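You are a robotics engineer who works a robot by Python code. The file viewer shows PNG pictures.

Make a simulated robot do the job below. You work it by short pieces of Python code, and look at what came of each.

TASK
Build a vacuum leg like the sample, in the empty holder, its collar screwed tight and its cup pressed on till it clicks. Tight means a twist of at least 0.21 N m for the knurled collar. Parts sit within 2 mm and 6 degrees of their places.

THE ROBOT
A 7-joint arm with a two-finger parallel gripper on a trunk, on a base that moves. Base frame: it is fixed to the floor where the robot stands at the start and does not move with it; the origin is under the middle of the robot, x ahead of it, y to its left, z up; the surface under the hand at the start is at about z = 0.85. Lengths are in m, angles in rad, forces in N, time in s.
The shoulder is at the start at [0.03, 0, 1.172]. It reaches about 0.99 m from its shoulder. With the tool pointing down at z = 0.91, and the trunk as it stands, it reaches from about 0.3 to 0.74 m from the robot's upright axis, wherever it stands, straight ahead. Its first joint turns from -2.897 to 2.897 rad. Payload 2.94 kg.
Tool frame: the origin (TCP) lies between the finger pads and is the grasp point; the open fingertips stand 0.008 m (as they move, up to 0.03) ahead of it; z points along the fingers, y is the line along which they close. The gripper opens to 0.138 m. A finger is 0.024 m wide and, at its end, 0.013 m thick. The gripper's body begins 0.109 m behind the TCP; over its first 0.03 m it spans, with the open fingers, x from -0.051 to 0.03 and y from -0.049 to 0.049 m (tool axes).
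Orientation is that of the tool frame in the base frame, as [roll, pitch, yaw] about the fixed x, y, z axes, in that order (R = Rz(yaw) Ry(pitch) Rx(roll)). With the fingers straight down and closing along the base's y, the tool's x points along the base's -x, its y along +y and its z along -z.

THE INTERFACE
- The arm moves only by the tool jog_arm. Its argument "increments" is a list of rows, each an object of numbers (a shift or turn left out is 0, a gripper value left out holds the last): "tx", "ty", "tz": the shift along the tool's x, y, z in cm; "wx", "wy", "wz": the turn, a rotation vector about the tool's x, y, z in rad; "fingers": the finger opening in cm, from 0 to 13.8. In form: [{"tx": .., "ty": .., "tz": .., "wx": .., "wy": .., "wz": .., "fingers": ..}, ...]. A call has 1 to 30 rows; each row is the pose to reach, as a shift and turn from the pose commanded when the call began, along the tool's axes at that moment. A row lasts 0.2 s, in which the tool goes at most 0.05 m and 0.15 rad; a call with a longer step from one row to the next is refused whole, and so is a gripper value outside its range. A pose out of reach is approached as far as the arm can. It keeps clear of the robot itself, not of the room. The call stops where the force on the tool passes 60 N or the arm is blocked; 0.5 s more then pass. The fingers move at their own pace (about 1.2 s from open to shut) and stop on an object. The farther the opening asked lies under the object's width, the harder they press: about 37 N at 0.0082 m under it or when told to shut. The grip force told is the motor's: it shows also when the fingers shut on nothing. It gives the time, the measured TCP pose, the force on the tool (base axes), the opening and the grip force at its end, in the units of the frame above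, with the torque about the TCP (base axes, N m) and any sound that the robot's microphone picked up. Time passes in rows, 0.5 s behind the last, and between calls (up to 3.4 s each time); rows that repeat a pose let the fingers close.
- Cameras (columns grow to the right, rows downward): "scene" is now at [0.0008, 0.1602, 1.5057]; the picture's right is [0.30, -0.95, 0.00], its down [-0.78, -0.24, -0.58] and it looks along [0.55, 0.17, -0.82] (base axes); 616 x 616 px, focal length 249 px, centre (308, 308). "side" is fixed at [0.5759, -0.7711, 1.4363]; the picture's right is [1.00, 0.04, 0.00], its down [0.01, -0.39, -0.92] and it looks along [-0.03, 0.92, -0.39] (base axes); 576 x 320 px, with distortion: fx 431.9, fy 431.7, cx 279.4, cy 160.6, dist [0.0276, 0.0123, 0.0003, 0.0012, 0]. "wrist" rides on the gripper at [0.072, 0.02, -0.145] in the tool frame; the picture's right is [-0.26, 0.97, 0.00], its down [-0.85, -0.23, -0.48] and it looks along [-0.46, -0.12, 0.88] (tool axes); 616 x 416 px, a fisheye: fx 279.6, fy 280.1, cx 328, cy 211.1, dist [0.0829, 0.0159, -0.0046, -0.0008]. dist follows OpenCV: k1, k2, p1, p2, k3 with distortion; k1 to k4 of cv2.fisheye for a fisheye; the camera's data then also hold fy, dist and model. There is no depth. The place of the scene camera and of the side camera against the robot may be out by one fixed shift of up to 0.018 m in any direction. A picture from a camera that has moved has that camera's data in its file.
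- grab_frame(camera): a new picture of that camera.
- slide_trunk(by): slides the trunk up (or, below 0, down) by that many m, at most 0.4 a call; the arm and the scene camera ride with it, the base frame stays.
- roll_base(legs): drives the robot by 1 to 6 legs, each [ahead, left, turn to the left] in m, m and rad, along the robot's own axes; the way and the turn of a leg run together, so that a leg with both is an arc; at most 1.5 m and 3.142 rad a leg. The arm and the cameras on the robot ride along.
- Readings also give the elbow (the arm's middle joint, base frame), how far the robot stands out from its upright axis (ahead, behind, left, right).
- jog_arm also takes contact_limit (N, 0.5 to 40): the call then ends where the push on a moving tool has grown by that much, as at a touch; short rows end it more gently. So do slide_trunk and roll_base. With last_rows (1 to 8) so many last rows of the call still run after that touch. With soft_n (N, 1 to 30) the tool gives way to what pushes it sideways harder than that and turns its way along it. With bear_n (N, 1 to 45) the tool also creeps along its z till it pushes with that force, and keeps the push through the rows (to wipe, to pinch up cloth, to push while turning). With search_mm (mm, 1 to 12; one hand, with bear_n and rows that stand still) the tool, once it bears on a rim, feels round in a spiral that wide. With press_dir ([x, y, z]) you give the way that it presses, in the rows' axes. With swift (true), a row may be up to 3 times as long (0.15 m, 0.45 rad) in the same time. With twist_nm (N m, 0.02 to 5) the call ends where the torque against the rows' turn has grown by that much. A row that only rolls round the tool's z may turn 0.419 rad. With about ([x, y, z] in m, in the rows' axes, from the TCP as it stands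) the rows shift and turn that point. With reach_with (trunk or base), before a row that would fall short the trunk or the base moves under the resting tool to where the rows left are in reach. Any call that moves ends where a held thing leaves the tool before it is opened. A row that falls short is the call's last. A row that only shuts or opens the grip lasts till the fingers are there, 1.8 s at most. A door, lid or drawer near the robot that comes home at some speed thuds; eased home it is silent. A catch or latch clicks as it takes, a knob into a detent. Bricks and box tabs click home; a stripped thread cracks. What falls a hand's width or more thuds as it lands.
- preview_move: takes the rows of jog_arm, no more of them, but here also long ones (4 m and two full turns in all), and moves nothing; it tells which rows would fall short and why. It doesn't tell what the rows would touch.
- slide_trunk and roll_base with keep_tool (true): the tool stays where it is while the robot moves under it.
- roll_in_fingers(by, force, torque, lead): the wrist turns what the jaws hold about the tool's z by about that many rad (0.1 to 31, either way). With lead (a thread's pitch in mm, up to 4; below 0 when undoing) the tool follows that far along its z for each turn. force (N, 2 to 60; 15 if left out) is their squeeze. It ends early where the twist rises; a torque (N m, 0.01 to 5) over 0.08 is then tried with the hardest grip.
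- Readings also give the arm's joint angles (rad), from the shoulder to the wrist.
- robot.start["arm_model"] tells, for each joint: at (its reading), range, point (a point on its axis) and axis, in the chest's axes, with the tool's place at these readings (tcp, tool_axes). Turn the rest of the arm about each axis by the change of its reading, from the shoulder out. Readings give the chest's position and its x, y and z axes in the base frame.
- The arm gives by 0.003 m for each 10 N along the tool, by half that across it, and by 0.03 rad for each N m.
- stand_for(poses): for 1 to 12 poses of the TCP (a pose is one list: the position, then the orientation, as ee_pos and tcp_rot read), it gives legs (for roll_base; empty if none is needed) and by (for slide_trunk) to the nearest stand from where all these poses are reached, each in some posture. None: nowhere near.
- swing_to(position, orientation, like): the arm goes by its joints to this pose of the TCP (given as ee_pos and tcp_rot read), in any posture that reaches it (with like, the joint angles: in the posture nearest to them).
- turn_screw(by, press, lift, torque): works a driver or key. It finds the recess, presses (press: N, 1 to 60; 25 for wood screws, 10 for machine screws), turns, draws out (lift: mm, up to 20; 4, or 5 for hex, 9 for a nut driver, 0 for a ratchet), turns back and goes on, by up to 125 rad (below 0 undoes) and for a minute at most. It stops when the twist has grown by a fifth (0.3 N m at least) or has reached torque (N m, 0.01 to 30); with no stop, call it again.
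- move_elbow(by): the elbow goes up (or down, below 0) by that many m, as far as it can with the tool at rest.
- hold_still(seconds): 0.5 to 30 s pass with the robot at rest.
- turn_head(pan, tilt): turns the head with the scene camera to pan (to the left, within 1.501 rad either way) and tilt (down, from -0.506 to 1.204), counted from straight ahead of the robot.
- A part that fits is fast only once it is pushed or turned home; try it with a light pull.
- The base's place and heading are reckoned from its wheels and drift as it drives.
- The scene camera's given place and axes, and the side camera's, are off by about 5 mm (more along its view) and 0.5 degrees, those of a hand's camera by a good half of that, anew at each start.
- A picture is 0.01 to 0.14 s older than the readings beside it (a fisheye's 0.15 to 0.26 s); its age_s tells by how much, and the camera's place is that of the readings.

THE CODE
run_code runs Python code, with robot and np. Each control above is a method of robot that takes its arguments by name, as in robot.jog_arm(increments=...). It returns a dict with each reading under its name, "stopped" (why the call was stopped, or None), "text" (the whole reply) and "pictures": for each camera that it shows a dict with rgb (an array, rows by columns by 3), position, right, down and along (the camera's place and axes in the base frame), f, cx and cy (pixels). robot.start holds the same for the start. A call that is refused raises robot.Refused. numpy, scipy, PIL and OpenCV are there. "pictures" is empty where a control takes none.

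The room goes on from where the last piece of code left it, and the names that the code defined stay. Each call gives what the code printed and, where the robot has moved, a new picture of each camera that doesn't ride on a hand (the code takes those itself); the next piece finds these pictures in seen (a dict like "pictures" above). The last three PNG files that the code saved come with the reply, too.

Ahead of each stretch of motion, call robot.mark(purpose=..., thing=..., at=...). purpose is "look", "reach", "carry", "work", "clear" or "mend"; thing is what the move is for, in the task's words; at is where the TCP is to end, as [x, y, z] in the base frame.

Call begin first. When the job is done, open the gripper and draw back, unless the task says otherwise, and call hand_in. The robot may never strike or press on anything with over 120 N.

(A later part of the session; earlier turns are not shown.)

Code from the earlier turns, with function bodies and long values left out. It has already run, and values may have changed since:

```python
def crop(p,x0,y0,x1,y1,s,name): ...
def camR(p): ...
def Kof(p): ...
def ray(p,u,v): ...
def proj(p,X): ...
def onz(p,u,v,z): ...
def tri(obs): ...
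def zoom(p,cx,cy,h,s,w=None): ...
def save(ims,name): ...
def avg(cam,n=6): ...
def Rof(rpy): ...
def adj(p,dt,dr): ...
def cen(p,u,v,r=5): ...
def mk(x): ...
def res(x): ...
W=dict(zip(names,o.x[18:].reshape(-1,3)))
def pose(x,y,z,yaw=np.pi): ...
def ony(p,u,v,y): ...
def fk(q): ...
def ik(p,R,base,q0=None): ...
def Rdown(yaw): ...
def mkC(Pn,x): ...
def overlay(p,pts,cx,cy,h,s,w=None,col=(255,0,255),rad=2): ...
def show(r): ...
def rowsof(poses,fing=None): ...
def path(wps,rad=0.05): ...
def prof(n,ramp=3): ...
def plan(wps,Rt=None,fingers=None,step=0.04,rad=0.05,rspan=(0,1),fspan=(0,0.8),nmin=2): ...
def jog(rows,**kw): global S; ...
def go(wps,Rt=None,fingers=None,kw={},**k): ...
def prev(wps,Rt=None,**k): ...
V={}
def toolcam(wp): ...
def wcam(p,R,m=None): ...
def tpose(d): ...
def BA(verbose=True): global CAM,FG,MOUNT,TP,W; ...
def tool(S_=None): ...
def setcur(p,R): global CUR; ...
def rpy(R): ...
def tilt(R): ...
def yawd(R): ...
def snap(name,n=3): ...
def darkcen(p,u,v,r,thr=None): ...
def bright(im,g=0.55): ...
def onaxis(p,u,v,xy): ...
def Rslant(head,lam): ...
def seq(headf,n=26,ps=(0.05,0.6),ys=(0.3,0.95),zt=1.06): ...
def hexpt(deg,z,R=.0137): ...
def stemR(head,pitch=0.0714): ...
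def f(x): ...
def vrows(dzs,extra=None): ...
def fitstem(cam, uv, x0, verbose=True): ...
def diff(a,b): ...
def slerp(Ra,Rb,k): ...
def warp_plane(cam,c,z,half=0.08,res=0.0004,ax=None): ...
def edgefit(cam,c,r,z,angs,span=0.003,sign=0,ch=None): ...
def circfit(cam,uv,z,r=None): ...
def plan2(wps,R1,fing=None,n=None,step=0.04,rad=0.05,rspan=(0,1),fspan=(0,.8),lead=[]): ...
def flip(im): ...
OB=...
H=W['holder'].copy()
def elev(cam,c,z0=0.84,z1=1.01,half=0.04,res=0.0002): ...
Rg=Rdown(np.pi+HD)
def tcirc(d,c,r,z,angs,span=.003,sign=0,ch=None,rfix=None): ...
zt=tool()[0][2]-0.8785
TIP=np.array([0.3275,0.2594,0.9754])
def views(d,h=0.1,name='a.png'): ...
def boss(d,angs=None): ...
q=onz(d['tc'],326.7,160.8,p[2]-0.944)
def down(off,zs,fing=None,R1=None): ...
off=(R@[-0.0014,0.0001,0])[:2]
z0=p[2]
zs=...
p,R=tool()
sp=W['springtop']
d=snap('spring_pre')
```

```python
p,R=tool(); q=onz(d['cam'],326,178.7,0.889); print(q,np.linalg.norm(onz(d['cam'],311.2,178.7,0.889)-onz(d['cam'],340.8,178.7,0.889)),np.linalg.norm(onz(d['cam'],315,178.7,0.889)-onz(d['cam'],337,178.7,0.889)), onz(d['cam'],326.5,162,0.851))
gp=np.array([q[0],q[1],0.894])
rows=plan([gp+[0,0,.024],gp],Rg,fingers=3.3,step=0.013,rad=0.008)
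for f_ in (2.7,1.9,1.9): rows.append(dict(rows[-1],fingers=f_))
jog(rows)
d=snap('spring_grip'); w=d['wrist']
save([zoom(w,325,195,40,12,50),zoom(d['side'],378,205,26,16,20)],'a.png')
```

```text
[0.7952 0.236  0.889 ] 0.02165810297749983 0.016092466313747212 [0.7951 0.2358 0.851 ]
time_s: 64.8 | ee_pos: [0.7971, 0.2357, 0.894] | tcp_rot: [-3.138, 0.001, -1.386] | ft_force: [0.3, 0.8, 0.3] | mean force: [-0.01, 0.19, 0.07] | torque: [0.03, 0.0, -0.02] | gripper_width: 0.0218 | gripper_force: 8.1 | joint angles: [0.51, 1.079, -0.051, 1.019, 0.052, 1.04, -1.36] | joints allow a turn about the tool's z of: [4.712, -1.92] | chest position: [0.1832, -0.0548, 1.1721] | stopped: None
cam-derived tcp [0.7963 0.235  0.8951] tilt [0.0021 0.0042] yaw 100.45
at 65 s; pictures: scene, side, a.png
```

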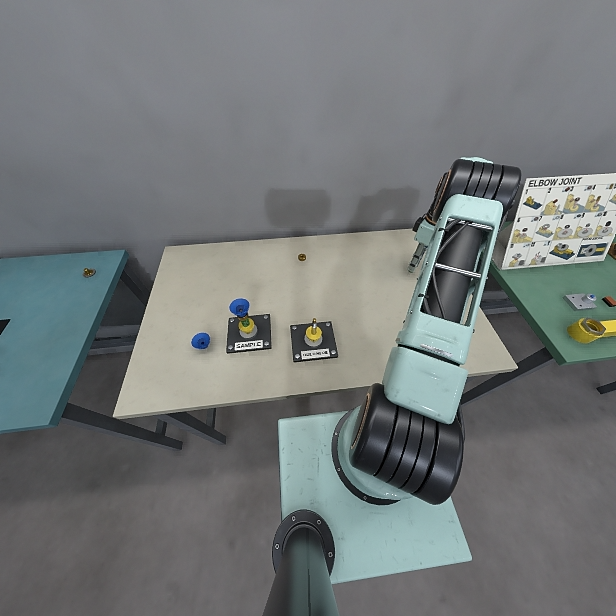

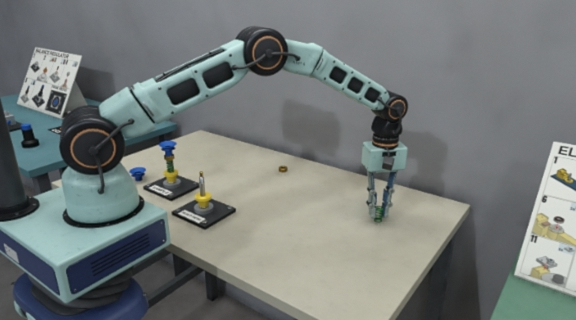

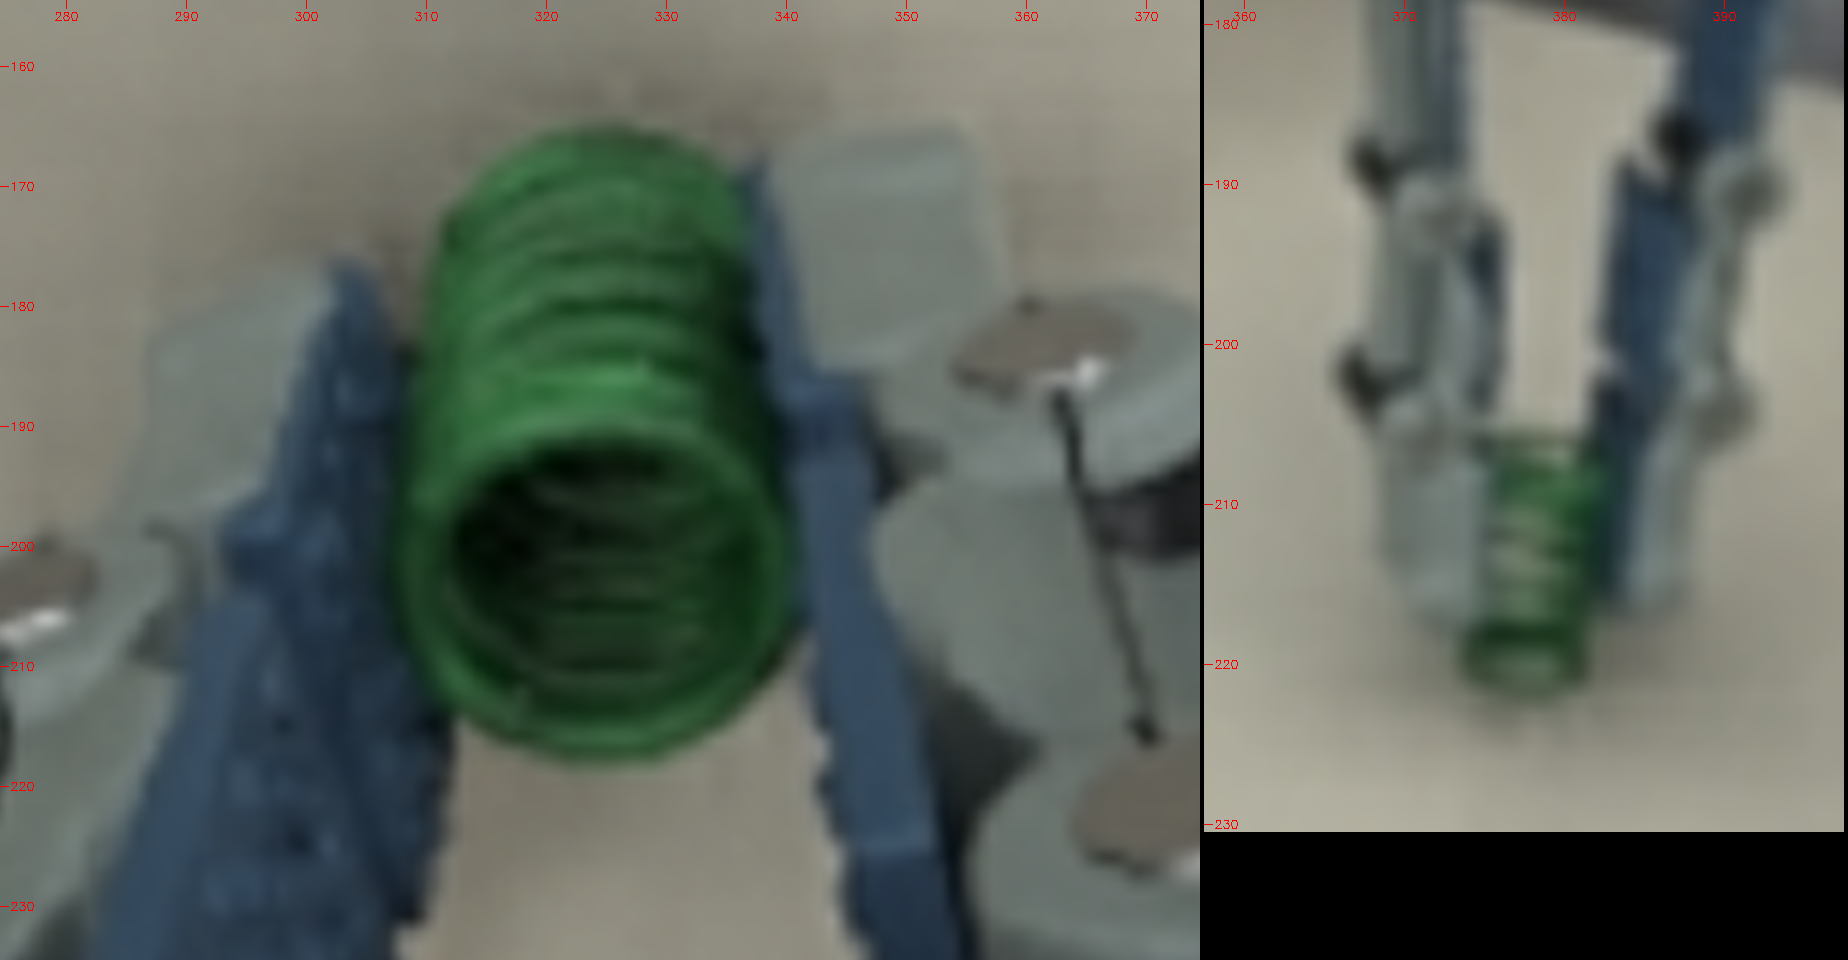

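```python
print('top',onz(d['tc'],324,203.5,0.0055),'bottom',onz(d['tc'],324.9,178.4,0.0435))
robot.mark(purpose='carry',thing='green spring onto the stem',at=[0.3275,0.2594,0.949])
p,R=tool()
go([[p[0],p[1],0.95],[0.48,0.25,0.99],[TIP[0]+.03,TIP[1],1.06],[TIP[0],TIP[1],1.055],[TIP[0],TIP[1],1.029]],Rg,step=0.035,rad=0.05)
d=snap('spring_hov'); w=d['wrist']; views(d); b=boss(d,np.r_[200:360:4]); p,R=tool(); print('boss in tool',R.T@(np.r_[b[:2],H[2]]-p))
print('flange',tcirc(d,[0,0],.0215,p[2]-.904,np.r_[-130:130:5],.004,-1,ch=[.5,.5,-1]))
save([zoom(w,325,175,48,12,36),zoom(V['spring_grip']['wrist'],325,175,48,12,36)],'b.png')
```

```text
top [-0.0001 -0.0002  0.0055] bottom [ 0.0011 -0.      0.0435]
time_s: 69.1 | ee_pos: [0.3286, 0.2606, 1.0295] | tcp_rot: [3.142, 0.0, -1.397] | ft_force: [-0.6, 0.1, -1.1] | torque: [0.04, 0.02, -0.02] | gripper_width: 0.0218 | gripper_force: 9.0 | joint angles: [-0.11, 0.049, 0.096, 2.328, -0.007, 0.764, -0.581] | joints allow a turn about the tool's z of: [3.491, -2.443] | chest position: [0.1832, -0.0548, 1.1722] | stopped: None
cam-derived tcp [0.3266 0.2616 1.0296] tilt [-0.0025  0.0013] yaw 99.9
boss at [0.3275 0.2596 0.0262] 9e-05 diff [ 0.0004 -0.    ]
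boss in tool [0.0016 0.0001 0.1581]
flange (array([ 0.0017, -0.0003,  0.0221]), np.float64(0.0002394538218377807))
at 69 s; pictures: scene, side, a.png, b.png
```

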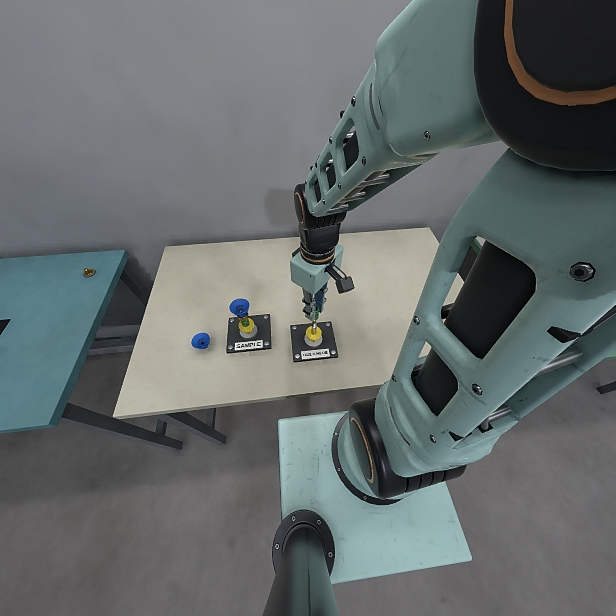

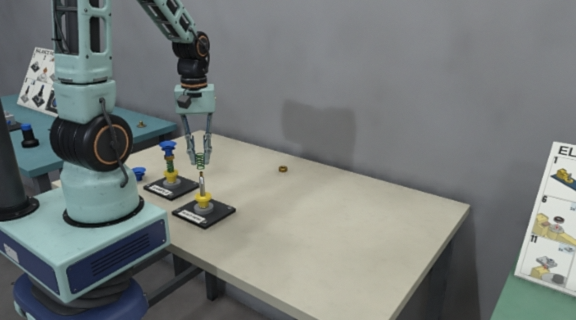

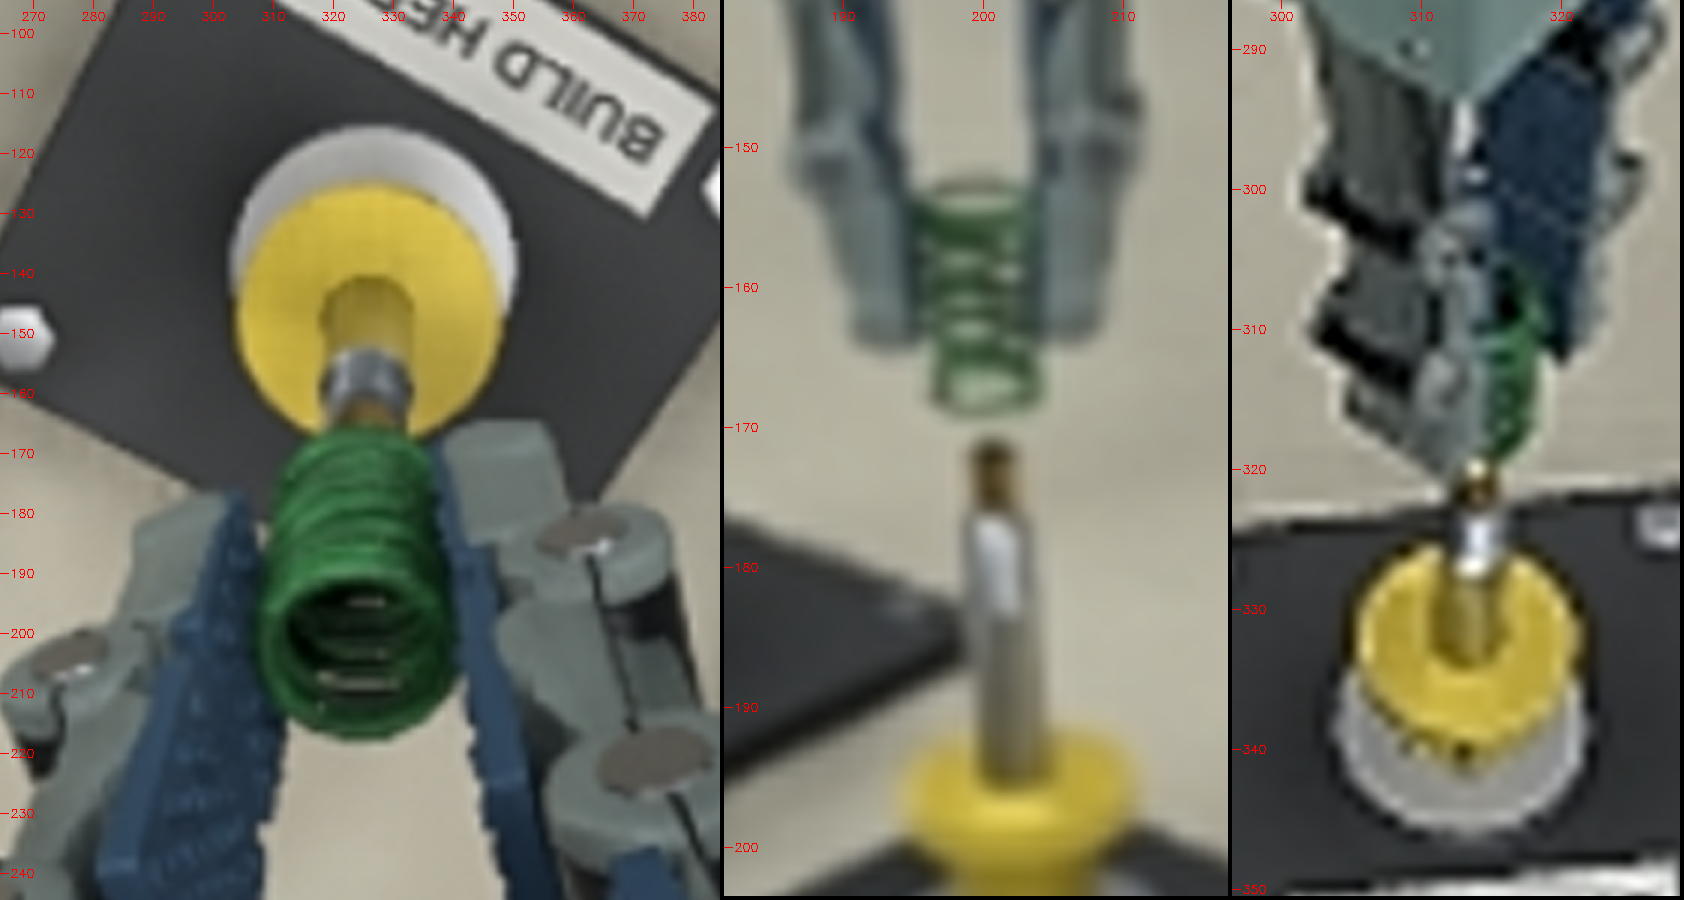

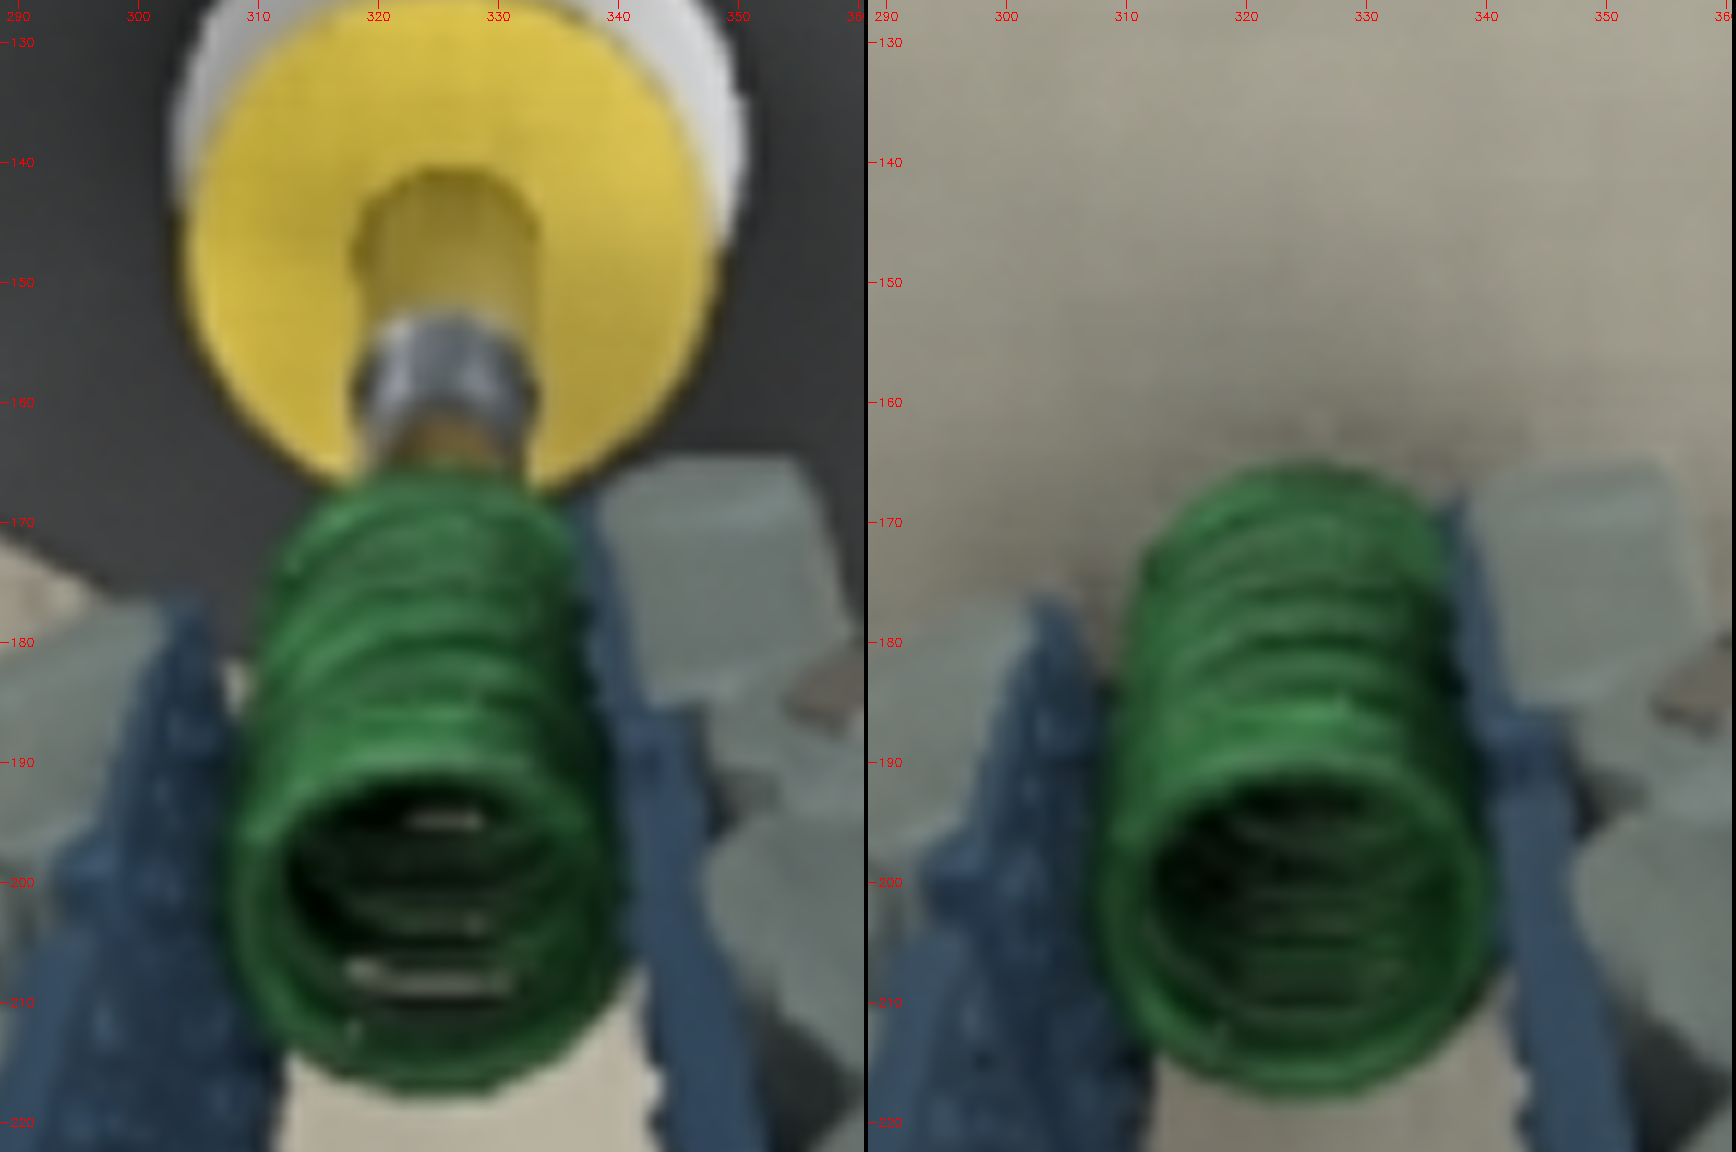

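```python
zs=[1.026,1.022,1.018,1.014,1.010,1.006,1.002,0.998,0.994,0.991,0.989,0.987,0.985,0.981,0.976,0.971,0.966,0.961,0.957,0.954,0.952,0.9505,0.9495,0.9485,0.9475,0.9465]
jog(down([0.0002,0.0001],zs),contact_limit=2.5)
d=snap('spring_down'); views(d,.06)
save([zoom(d['wrist'],325,195,58,10,46)],'b.png')
```

```text
time_s: 74.2 | ee_pos: [0.3286, 0.2611, 0.9504] | tcp_rot: [3.142, 0.002, -1.397] | ft_force: [-0.1, 0.0, -0.6] | torque: [0.01, 0.03, -0.04] | gripper_width: 0.0218 | gripper_force: 8.4 | joint angles: [-0.122, 0.25, 0.087, 2.395, -0.044, 0.499, -0.546] | joints allow a turn about the tool's z of: [4.712, -3.491] | chest position: [0.1832, -0.0548, 1.1722] | stopped in row 23: the force on the tool changed by as much as was asked; the commanded pose now lies on the row's line, as far along as the tool got | stopped: stopped in row 23: the force on the tool changed by as much as was asked; the commanded pose now lies on the row's line, as far along as the tool got
cam-derived tcp [0.327  0.262  0.9499] tilt [-0.0032  0.0013] yaw 99.95
at 74 s; pictures: scene, side, a.png, b.png
```

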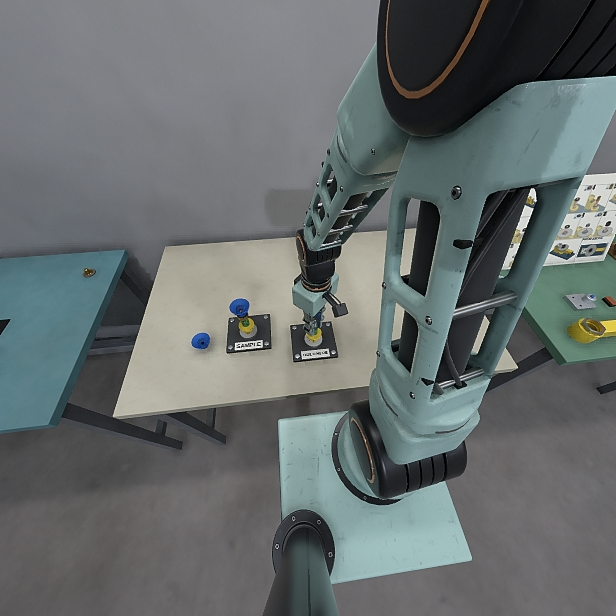

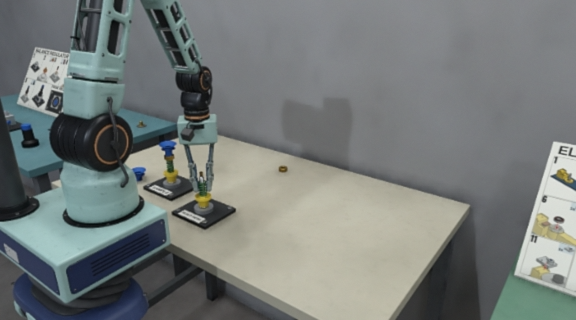

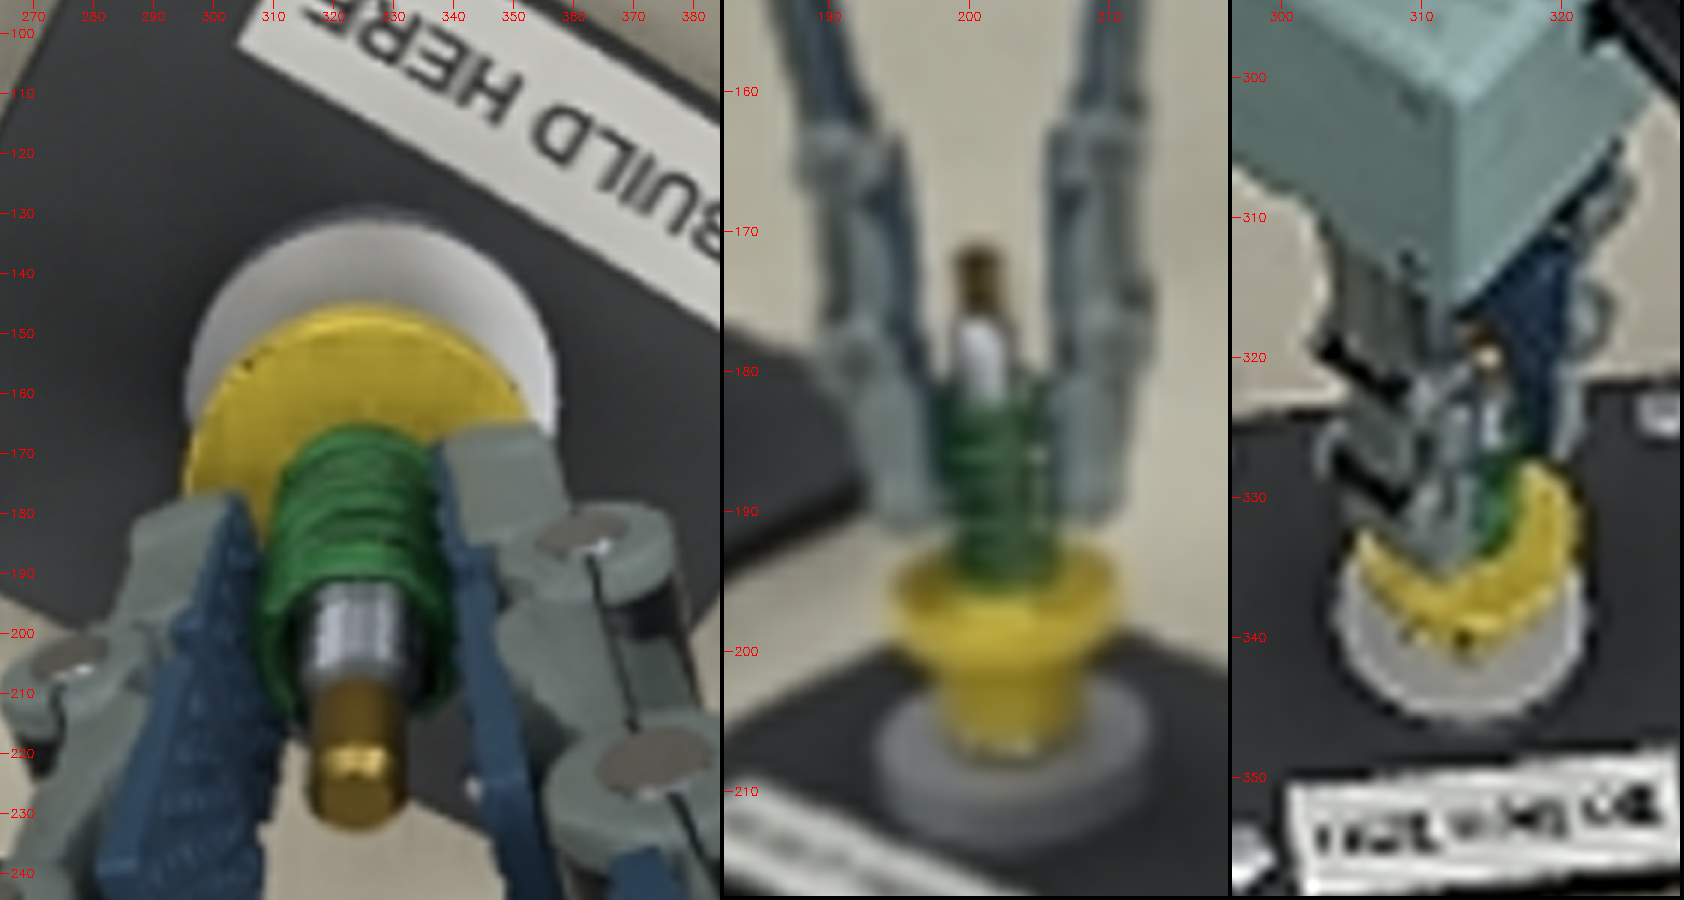

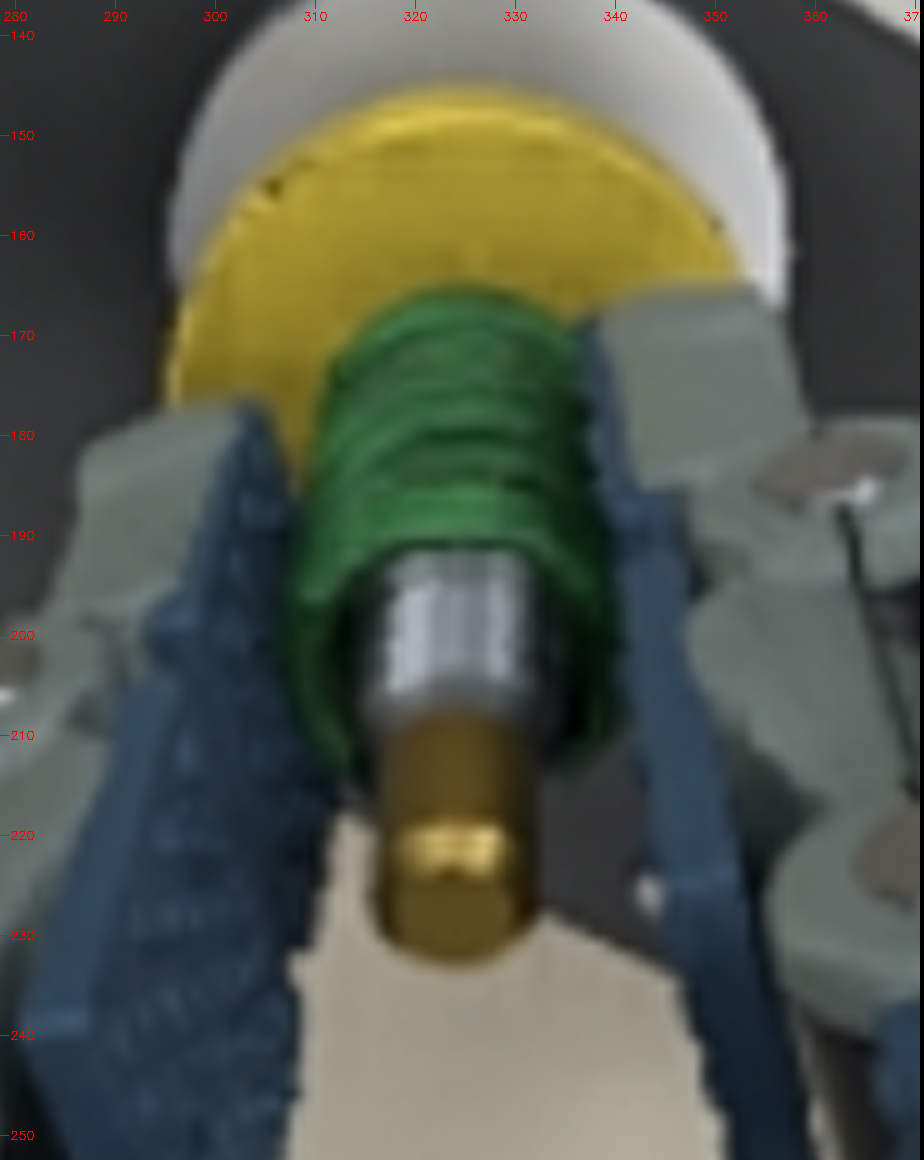

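```python
def addboss(name,angs):
    d_=V[name]; uv=edgefit(d_['cam'],H,.026,H[2],angs,.006,-1); x,e=circfit(d_['cam'],uv,H[2]); OB.append(('holder',name,tuple(proj(d_['cam'],[x[0],x[1],H[2]])[0]),.3))
addboss('guide_hov',np.r_[160:400:4]); addboss('guide_mid',np.r_[180:380:4]); addboss('spring_hov',np.r_[200:360:4])
OB+=[('guide','guide_pre',(328.3,177.6),.3),('springtop','spring_pre',(326,178.7),.4),('springbot','spring_pre',(326.5,162),.6)]
BA(False); SD=CAM['sd']; SC=CAM['sc1']; H=W['holder'].copy(); print(H,W['tip'],W['collar'],W['guide'],MOUNT)
p,R=tool(); c=W['collar']
robot.mark(purpose='clear',thing='green spring',at=[float(p[0]),float(p[1]),1.02])
jog(down([0,0],[p[2],p[2],p[2]+.004,p[2]+.02,p[2]+.048,1.02],[3.0,3.9,4.2,4.4,4.6,4.6]))
robot.mark(purpose='reach',thing='knurled collar',at=[float(c[0]),float(c[1]),0.8825])
Rc=Rdown(np.pi+np.radians(165))
go([[p[0]+.025,p[1]+.035,1.03],[c[0],c[1],0.97],[c[0],c[1],0.905]],Rc,step=0.04,rspan=(0.05,.88))
d=snap('collar_pre'); w=d['wrist']
save([overlay(d['cam'],np.array([W['collar']]),325,185,40,12,50),zoom(d['side'],283,160,20,16,14),zoom(d['scene'],301,250,20,16,14)],'a.png')
```

```text
[0.3273 0.2594 0.8715] [0.3278 0.2591 0.9753] [0.5357 0.5502 0.8614] [0.6604 0.0995 0.8779] [ 0.0022  0.0031 -0.0014  0.0055 -0.0028 -0.0054]
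time_s: 76.1 | ee_pos: [0.3275, 0.2615, 1.0191] | tcp_rot: [3.142, 0.002, -1.396] | ft_force: [0.4, -0.8, -0.6] | torque: [-0.03, 0.02, -0.01] | gripper_width: 0.0455 | gripper_force: 0.1 | joint angles: [-0.106, 0.072, 0.099, 2.34, -0.009, 0.728, -0.579] | joints allow a turn about the tool's z of: [3.491, -2.443] | chest position: [0.1819, -0.0549, 1.173] | stopped: None
time_s: 79.3 | ee_pos: [0.5381, 0.5493, 0.9068] | tcp_rot: [-3.14, -0.002, -0.269] | ft_force: [0.0, -0.3, -0.4] | torque: [0.0, 0.0, 0.0] | gripper_width: 0.0455 | gripper_force: 0.1 | joint angles: [0.014, 1.147, 0.251, 0.867, -0.253, 1.152, -1.724] | joints allow a turn about the tool's z of: [5.061, -1.396] | chest position: [0.1818, -0.0552, 1.173] | stopped: None
cam-derived tcp [0.5393 0.5512 0.9065] tilt [-0.     -0.0025] yaw 164.61
at 79 s; pictures: scene, side
```

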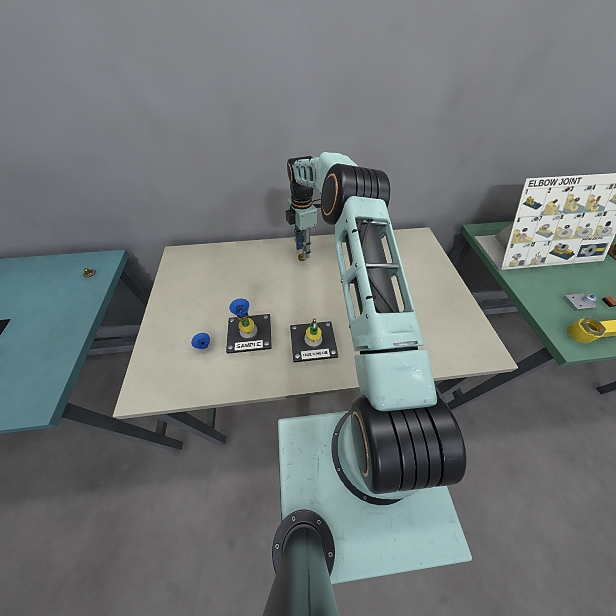

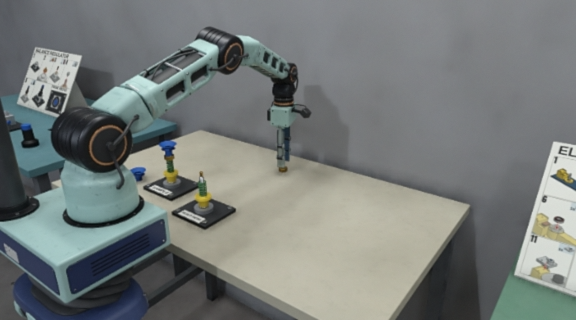

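```python
save([overlay(d['cam'],np.array([W['collar']]),325,185,40,12,50),zoom(d['side'],283,160,20,16,14)],'e.png')
p,R=tool(); zc=p[2]-0.862
print(zc,'outer',tcirc(d,[0,0],.015,zc,np.r_[110:290:5],.006,-1,ch=[1,0,-1]),'hole',tcirc(d,[-.002,0],.006,zc,np.r_[0:360:10],.003,1))
```

```text
0.044654294459292476 outer (array([-0.0012,  0.    ,  0.0144]), np.float64(6.799493762104335e-05)) hole (array([-0.0014, -0.0001,  0.0066]), np.float64(0.000129359790896383))
at 79 s; pictures: e.png
```

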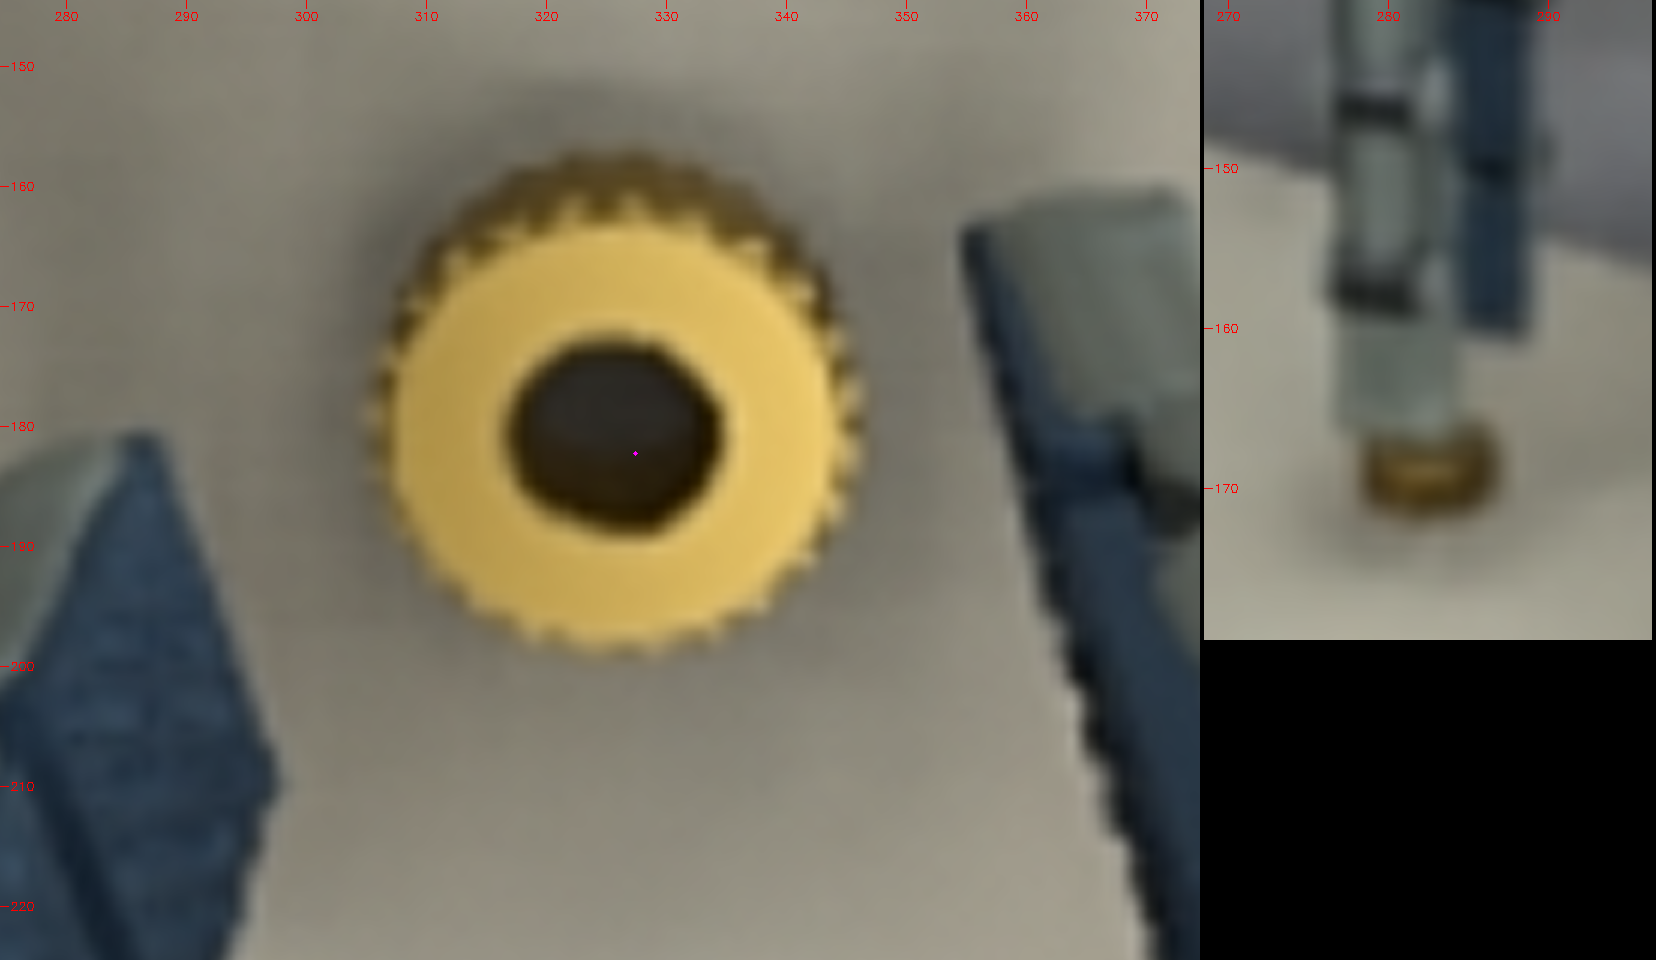

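```python
q=p+R@[-0.0013,0,zc]; gp=np.array([q[0],q[1],0.8828])
go([gp+[0,0,.013],gp],Rc,fingers=4.0,step=0.009,rad=0.006)
d=snap('collar_at'); w=d['wrist']; p,R=tool(); zc=p[2]-0.862
print(zc,'outer',tcirc(d,[0,0],.015,zc,np.r_[110:290:5],.004,-1,ch=[1,0,-1]),'hole',tcirc(d,[0,0],.0065,zc,np.r_[0:360:10],.003,1))
save([overlay(d['tc'],np.array([[0,0,zc]]),325,190,40,12,50),zoom(d['side'],283,163,20,16,14)],'f.png')
```

```text
time_s: 80.6 | ee_pos: [0.5364, 0.5481, 0.881] | tcp_rot: [-3.141, -0.003, -0.26] | ft_force: [0.3, -0.8, 0.7] | torque: [-0.02, -0.02, 0.01] | gripper_width: 0.0409 | gripper_force: 0.0 | joint angles: [0.012, 1.171, 0.248, 0.894, -0.258, 1.101, -1.724] | joints allow a turn about the tool's z of: [5.236, -1.396] | chest position: [0.1819, -0.0551, 1.173] | stopped: None
cam-derived tcp [0.5367 0.5489 0.8807] tilt [-0.0008 -0.0028] yaw 165.16
0.018873584486383654 outer (array([ 0.0019, -0.0022,  0.0147]), np.float64(0.0001083772864275169)) hole (array([ 0.0012, -0.0023,  0.0066]), np.float64(0.00010554143930981055))
at 81 s; pictures: scene, side, f.png
```

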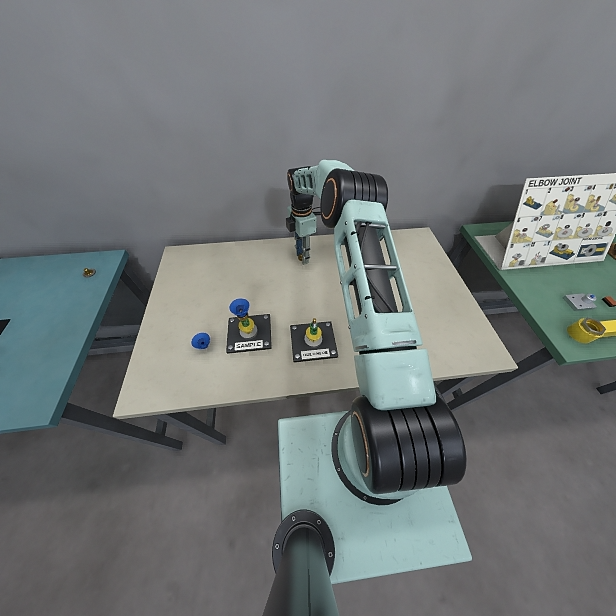

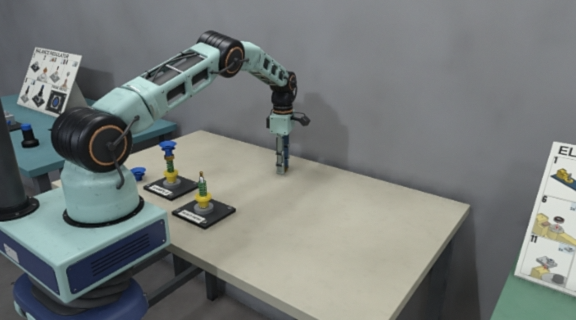

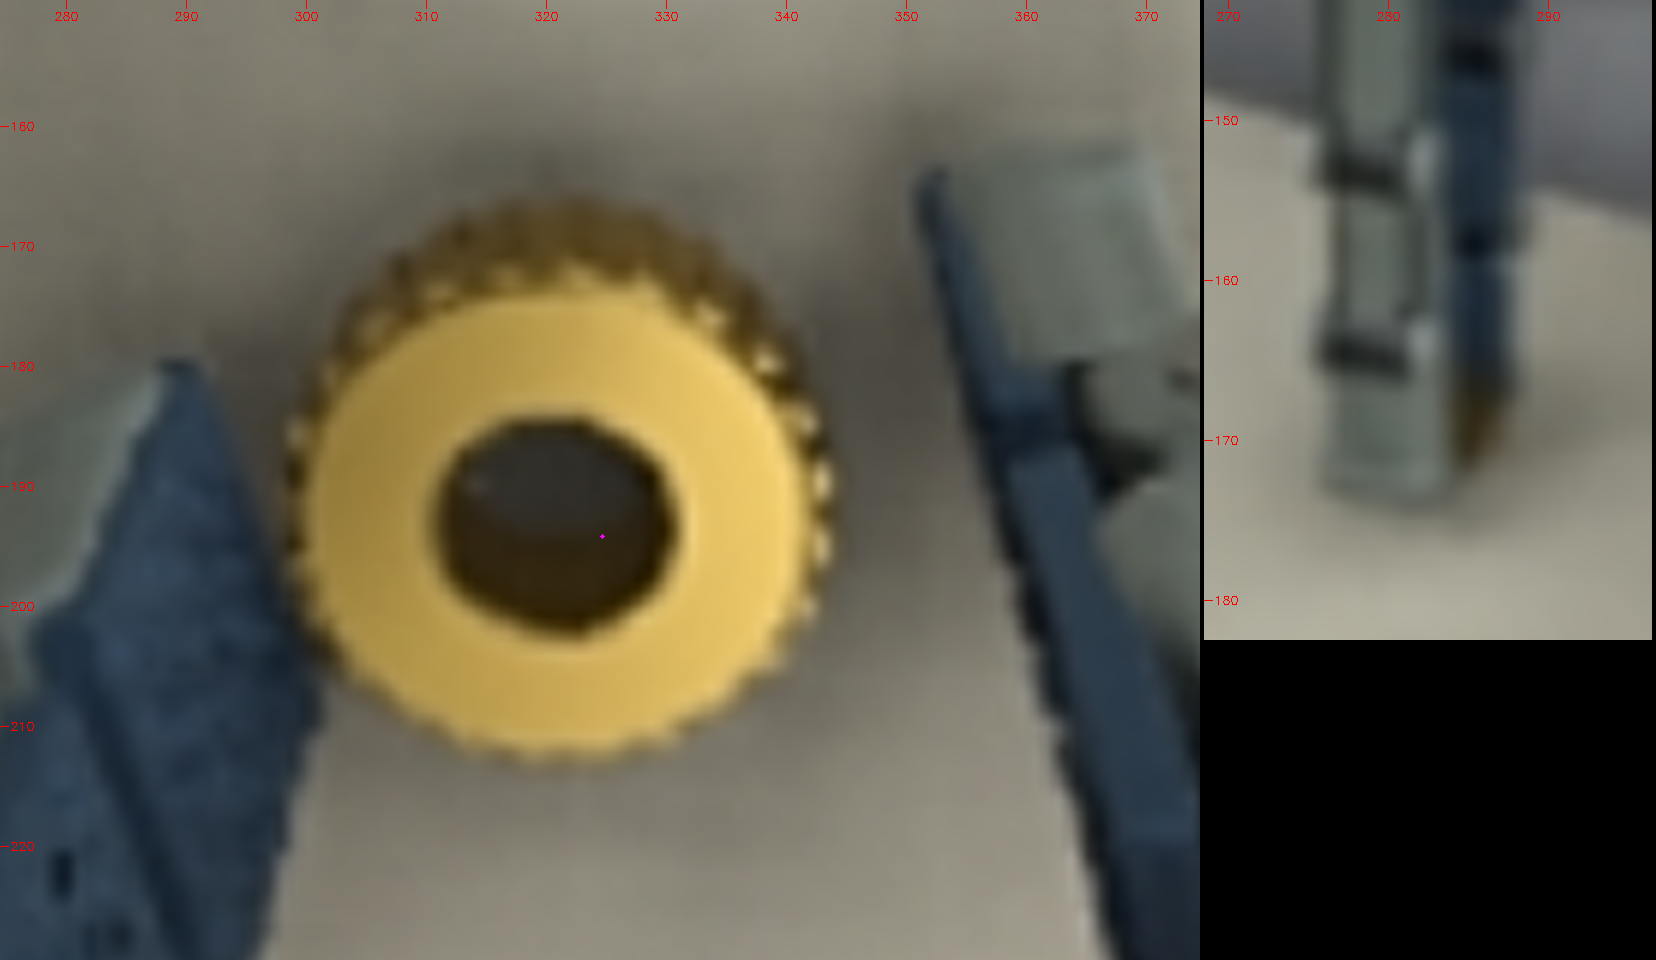

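```python
jog([dict(tx=.08,ty=-.13,tz=-.05),dict(tx=.14,ty=-.22,tz=-.07,fingers=3.6),dict(tx=.14,ty=-.22,tz=-.07,fingers=2.55),dict(tx=.14,ty=-.22,tz=-.07,fingers=2.55)])
d=snap('collar_grip'); w=d['wrist']; p,R=tool(); zc=p[2]-0.862
print(zc,'outer',tcirc(d,[0,0],.015,zc,np.r_[130:250:5],.004,-1,ch=[1,0,-1]),'hole',tcirc(d,[0,0],.0065,zc,np.r_[0:360:10],.003,1))
save([overlay(d['tc'],np.array([[0,0,zc]]),325,190,40,12,50),zoom(d['side'],283,163,20,16,14)],'g.png')
```

```text
time_s: 82.1 | ee_pos: [0.5386, 0.5502, 0.8821] | tcp_rot: [-3.141, -0.003, -0.26] | ft_force: [-0.3, -0.2, 0.2] | mean force: [-0.19, -0.18, 0.21] | torque: [0.01, -0.04, 0.0] | gripper_width: 0.0301 | gripper_force: 14.9 | joint angles: [0.01, 1.183, 0.248, 0.864, -0.258, 1.119, -1.73] | joints allow a turn about the tool's z of: [5.061, -1.396] | chest position: [0.1818, -0.0551, 1.173] | stopped: None
cam-derived tcp [0.5372 0.5511 0.883 ] tilt [-0.0001 -0.0029] yaw 165.19
0.020550284871951208 outer (array([-0.0009,  0.0001,  0.0149]), np.float64(0.00012406959314143883)) hole (array([-0.0014,  0.0001,  0.0068]), np.float64(0.00010617724837274668))
at 82 s; pictures: scene, side, g.png
```

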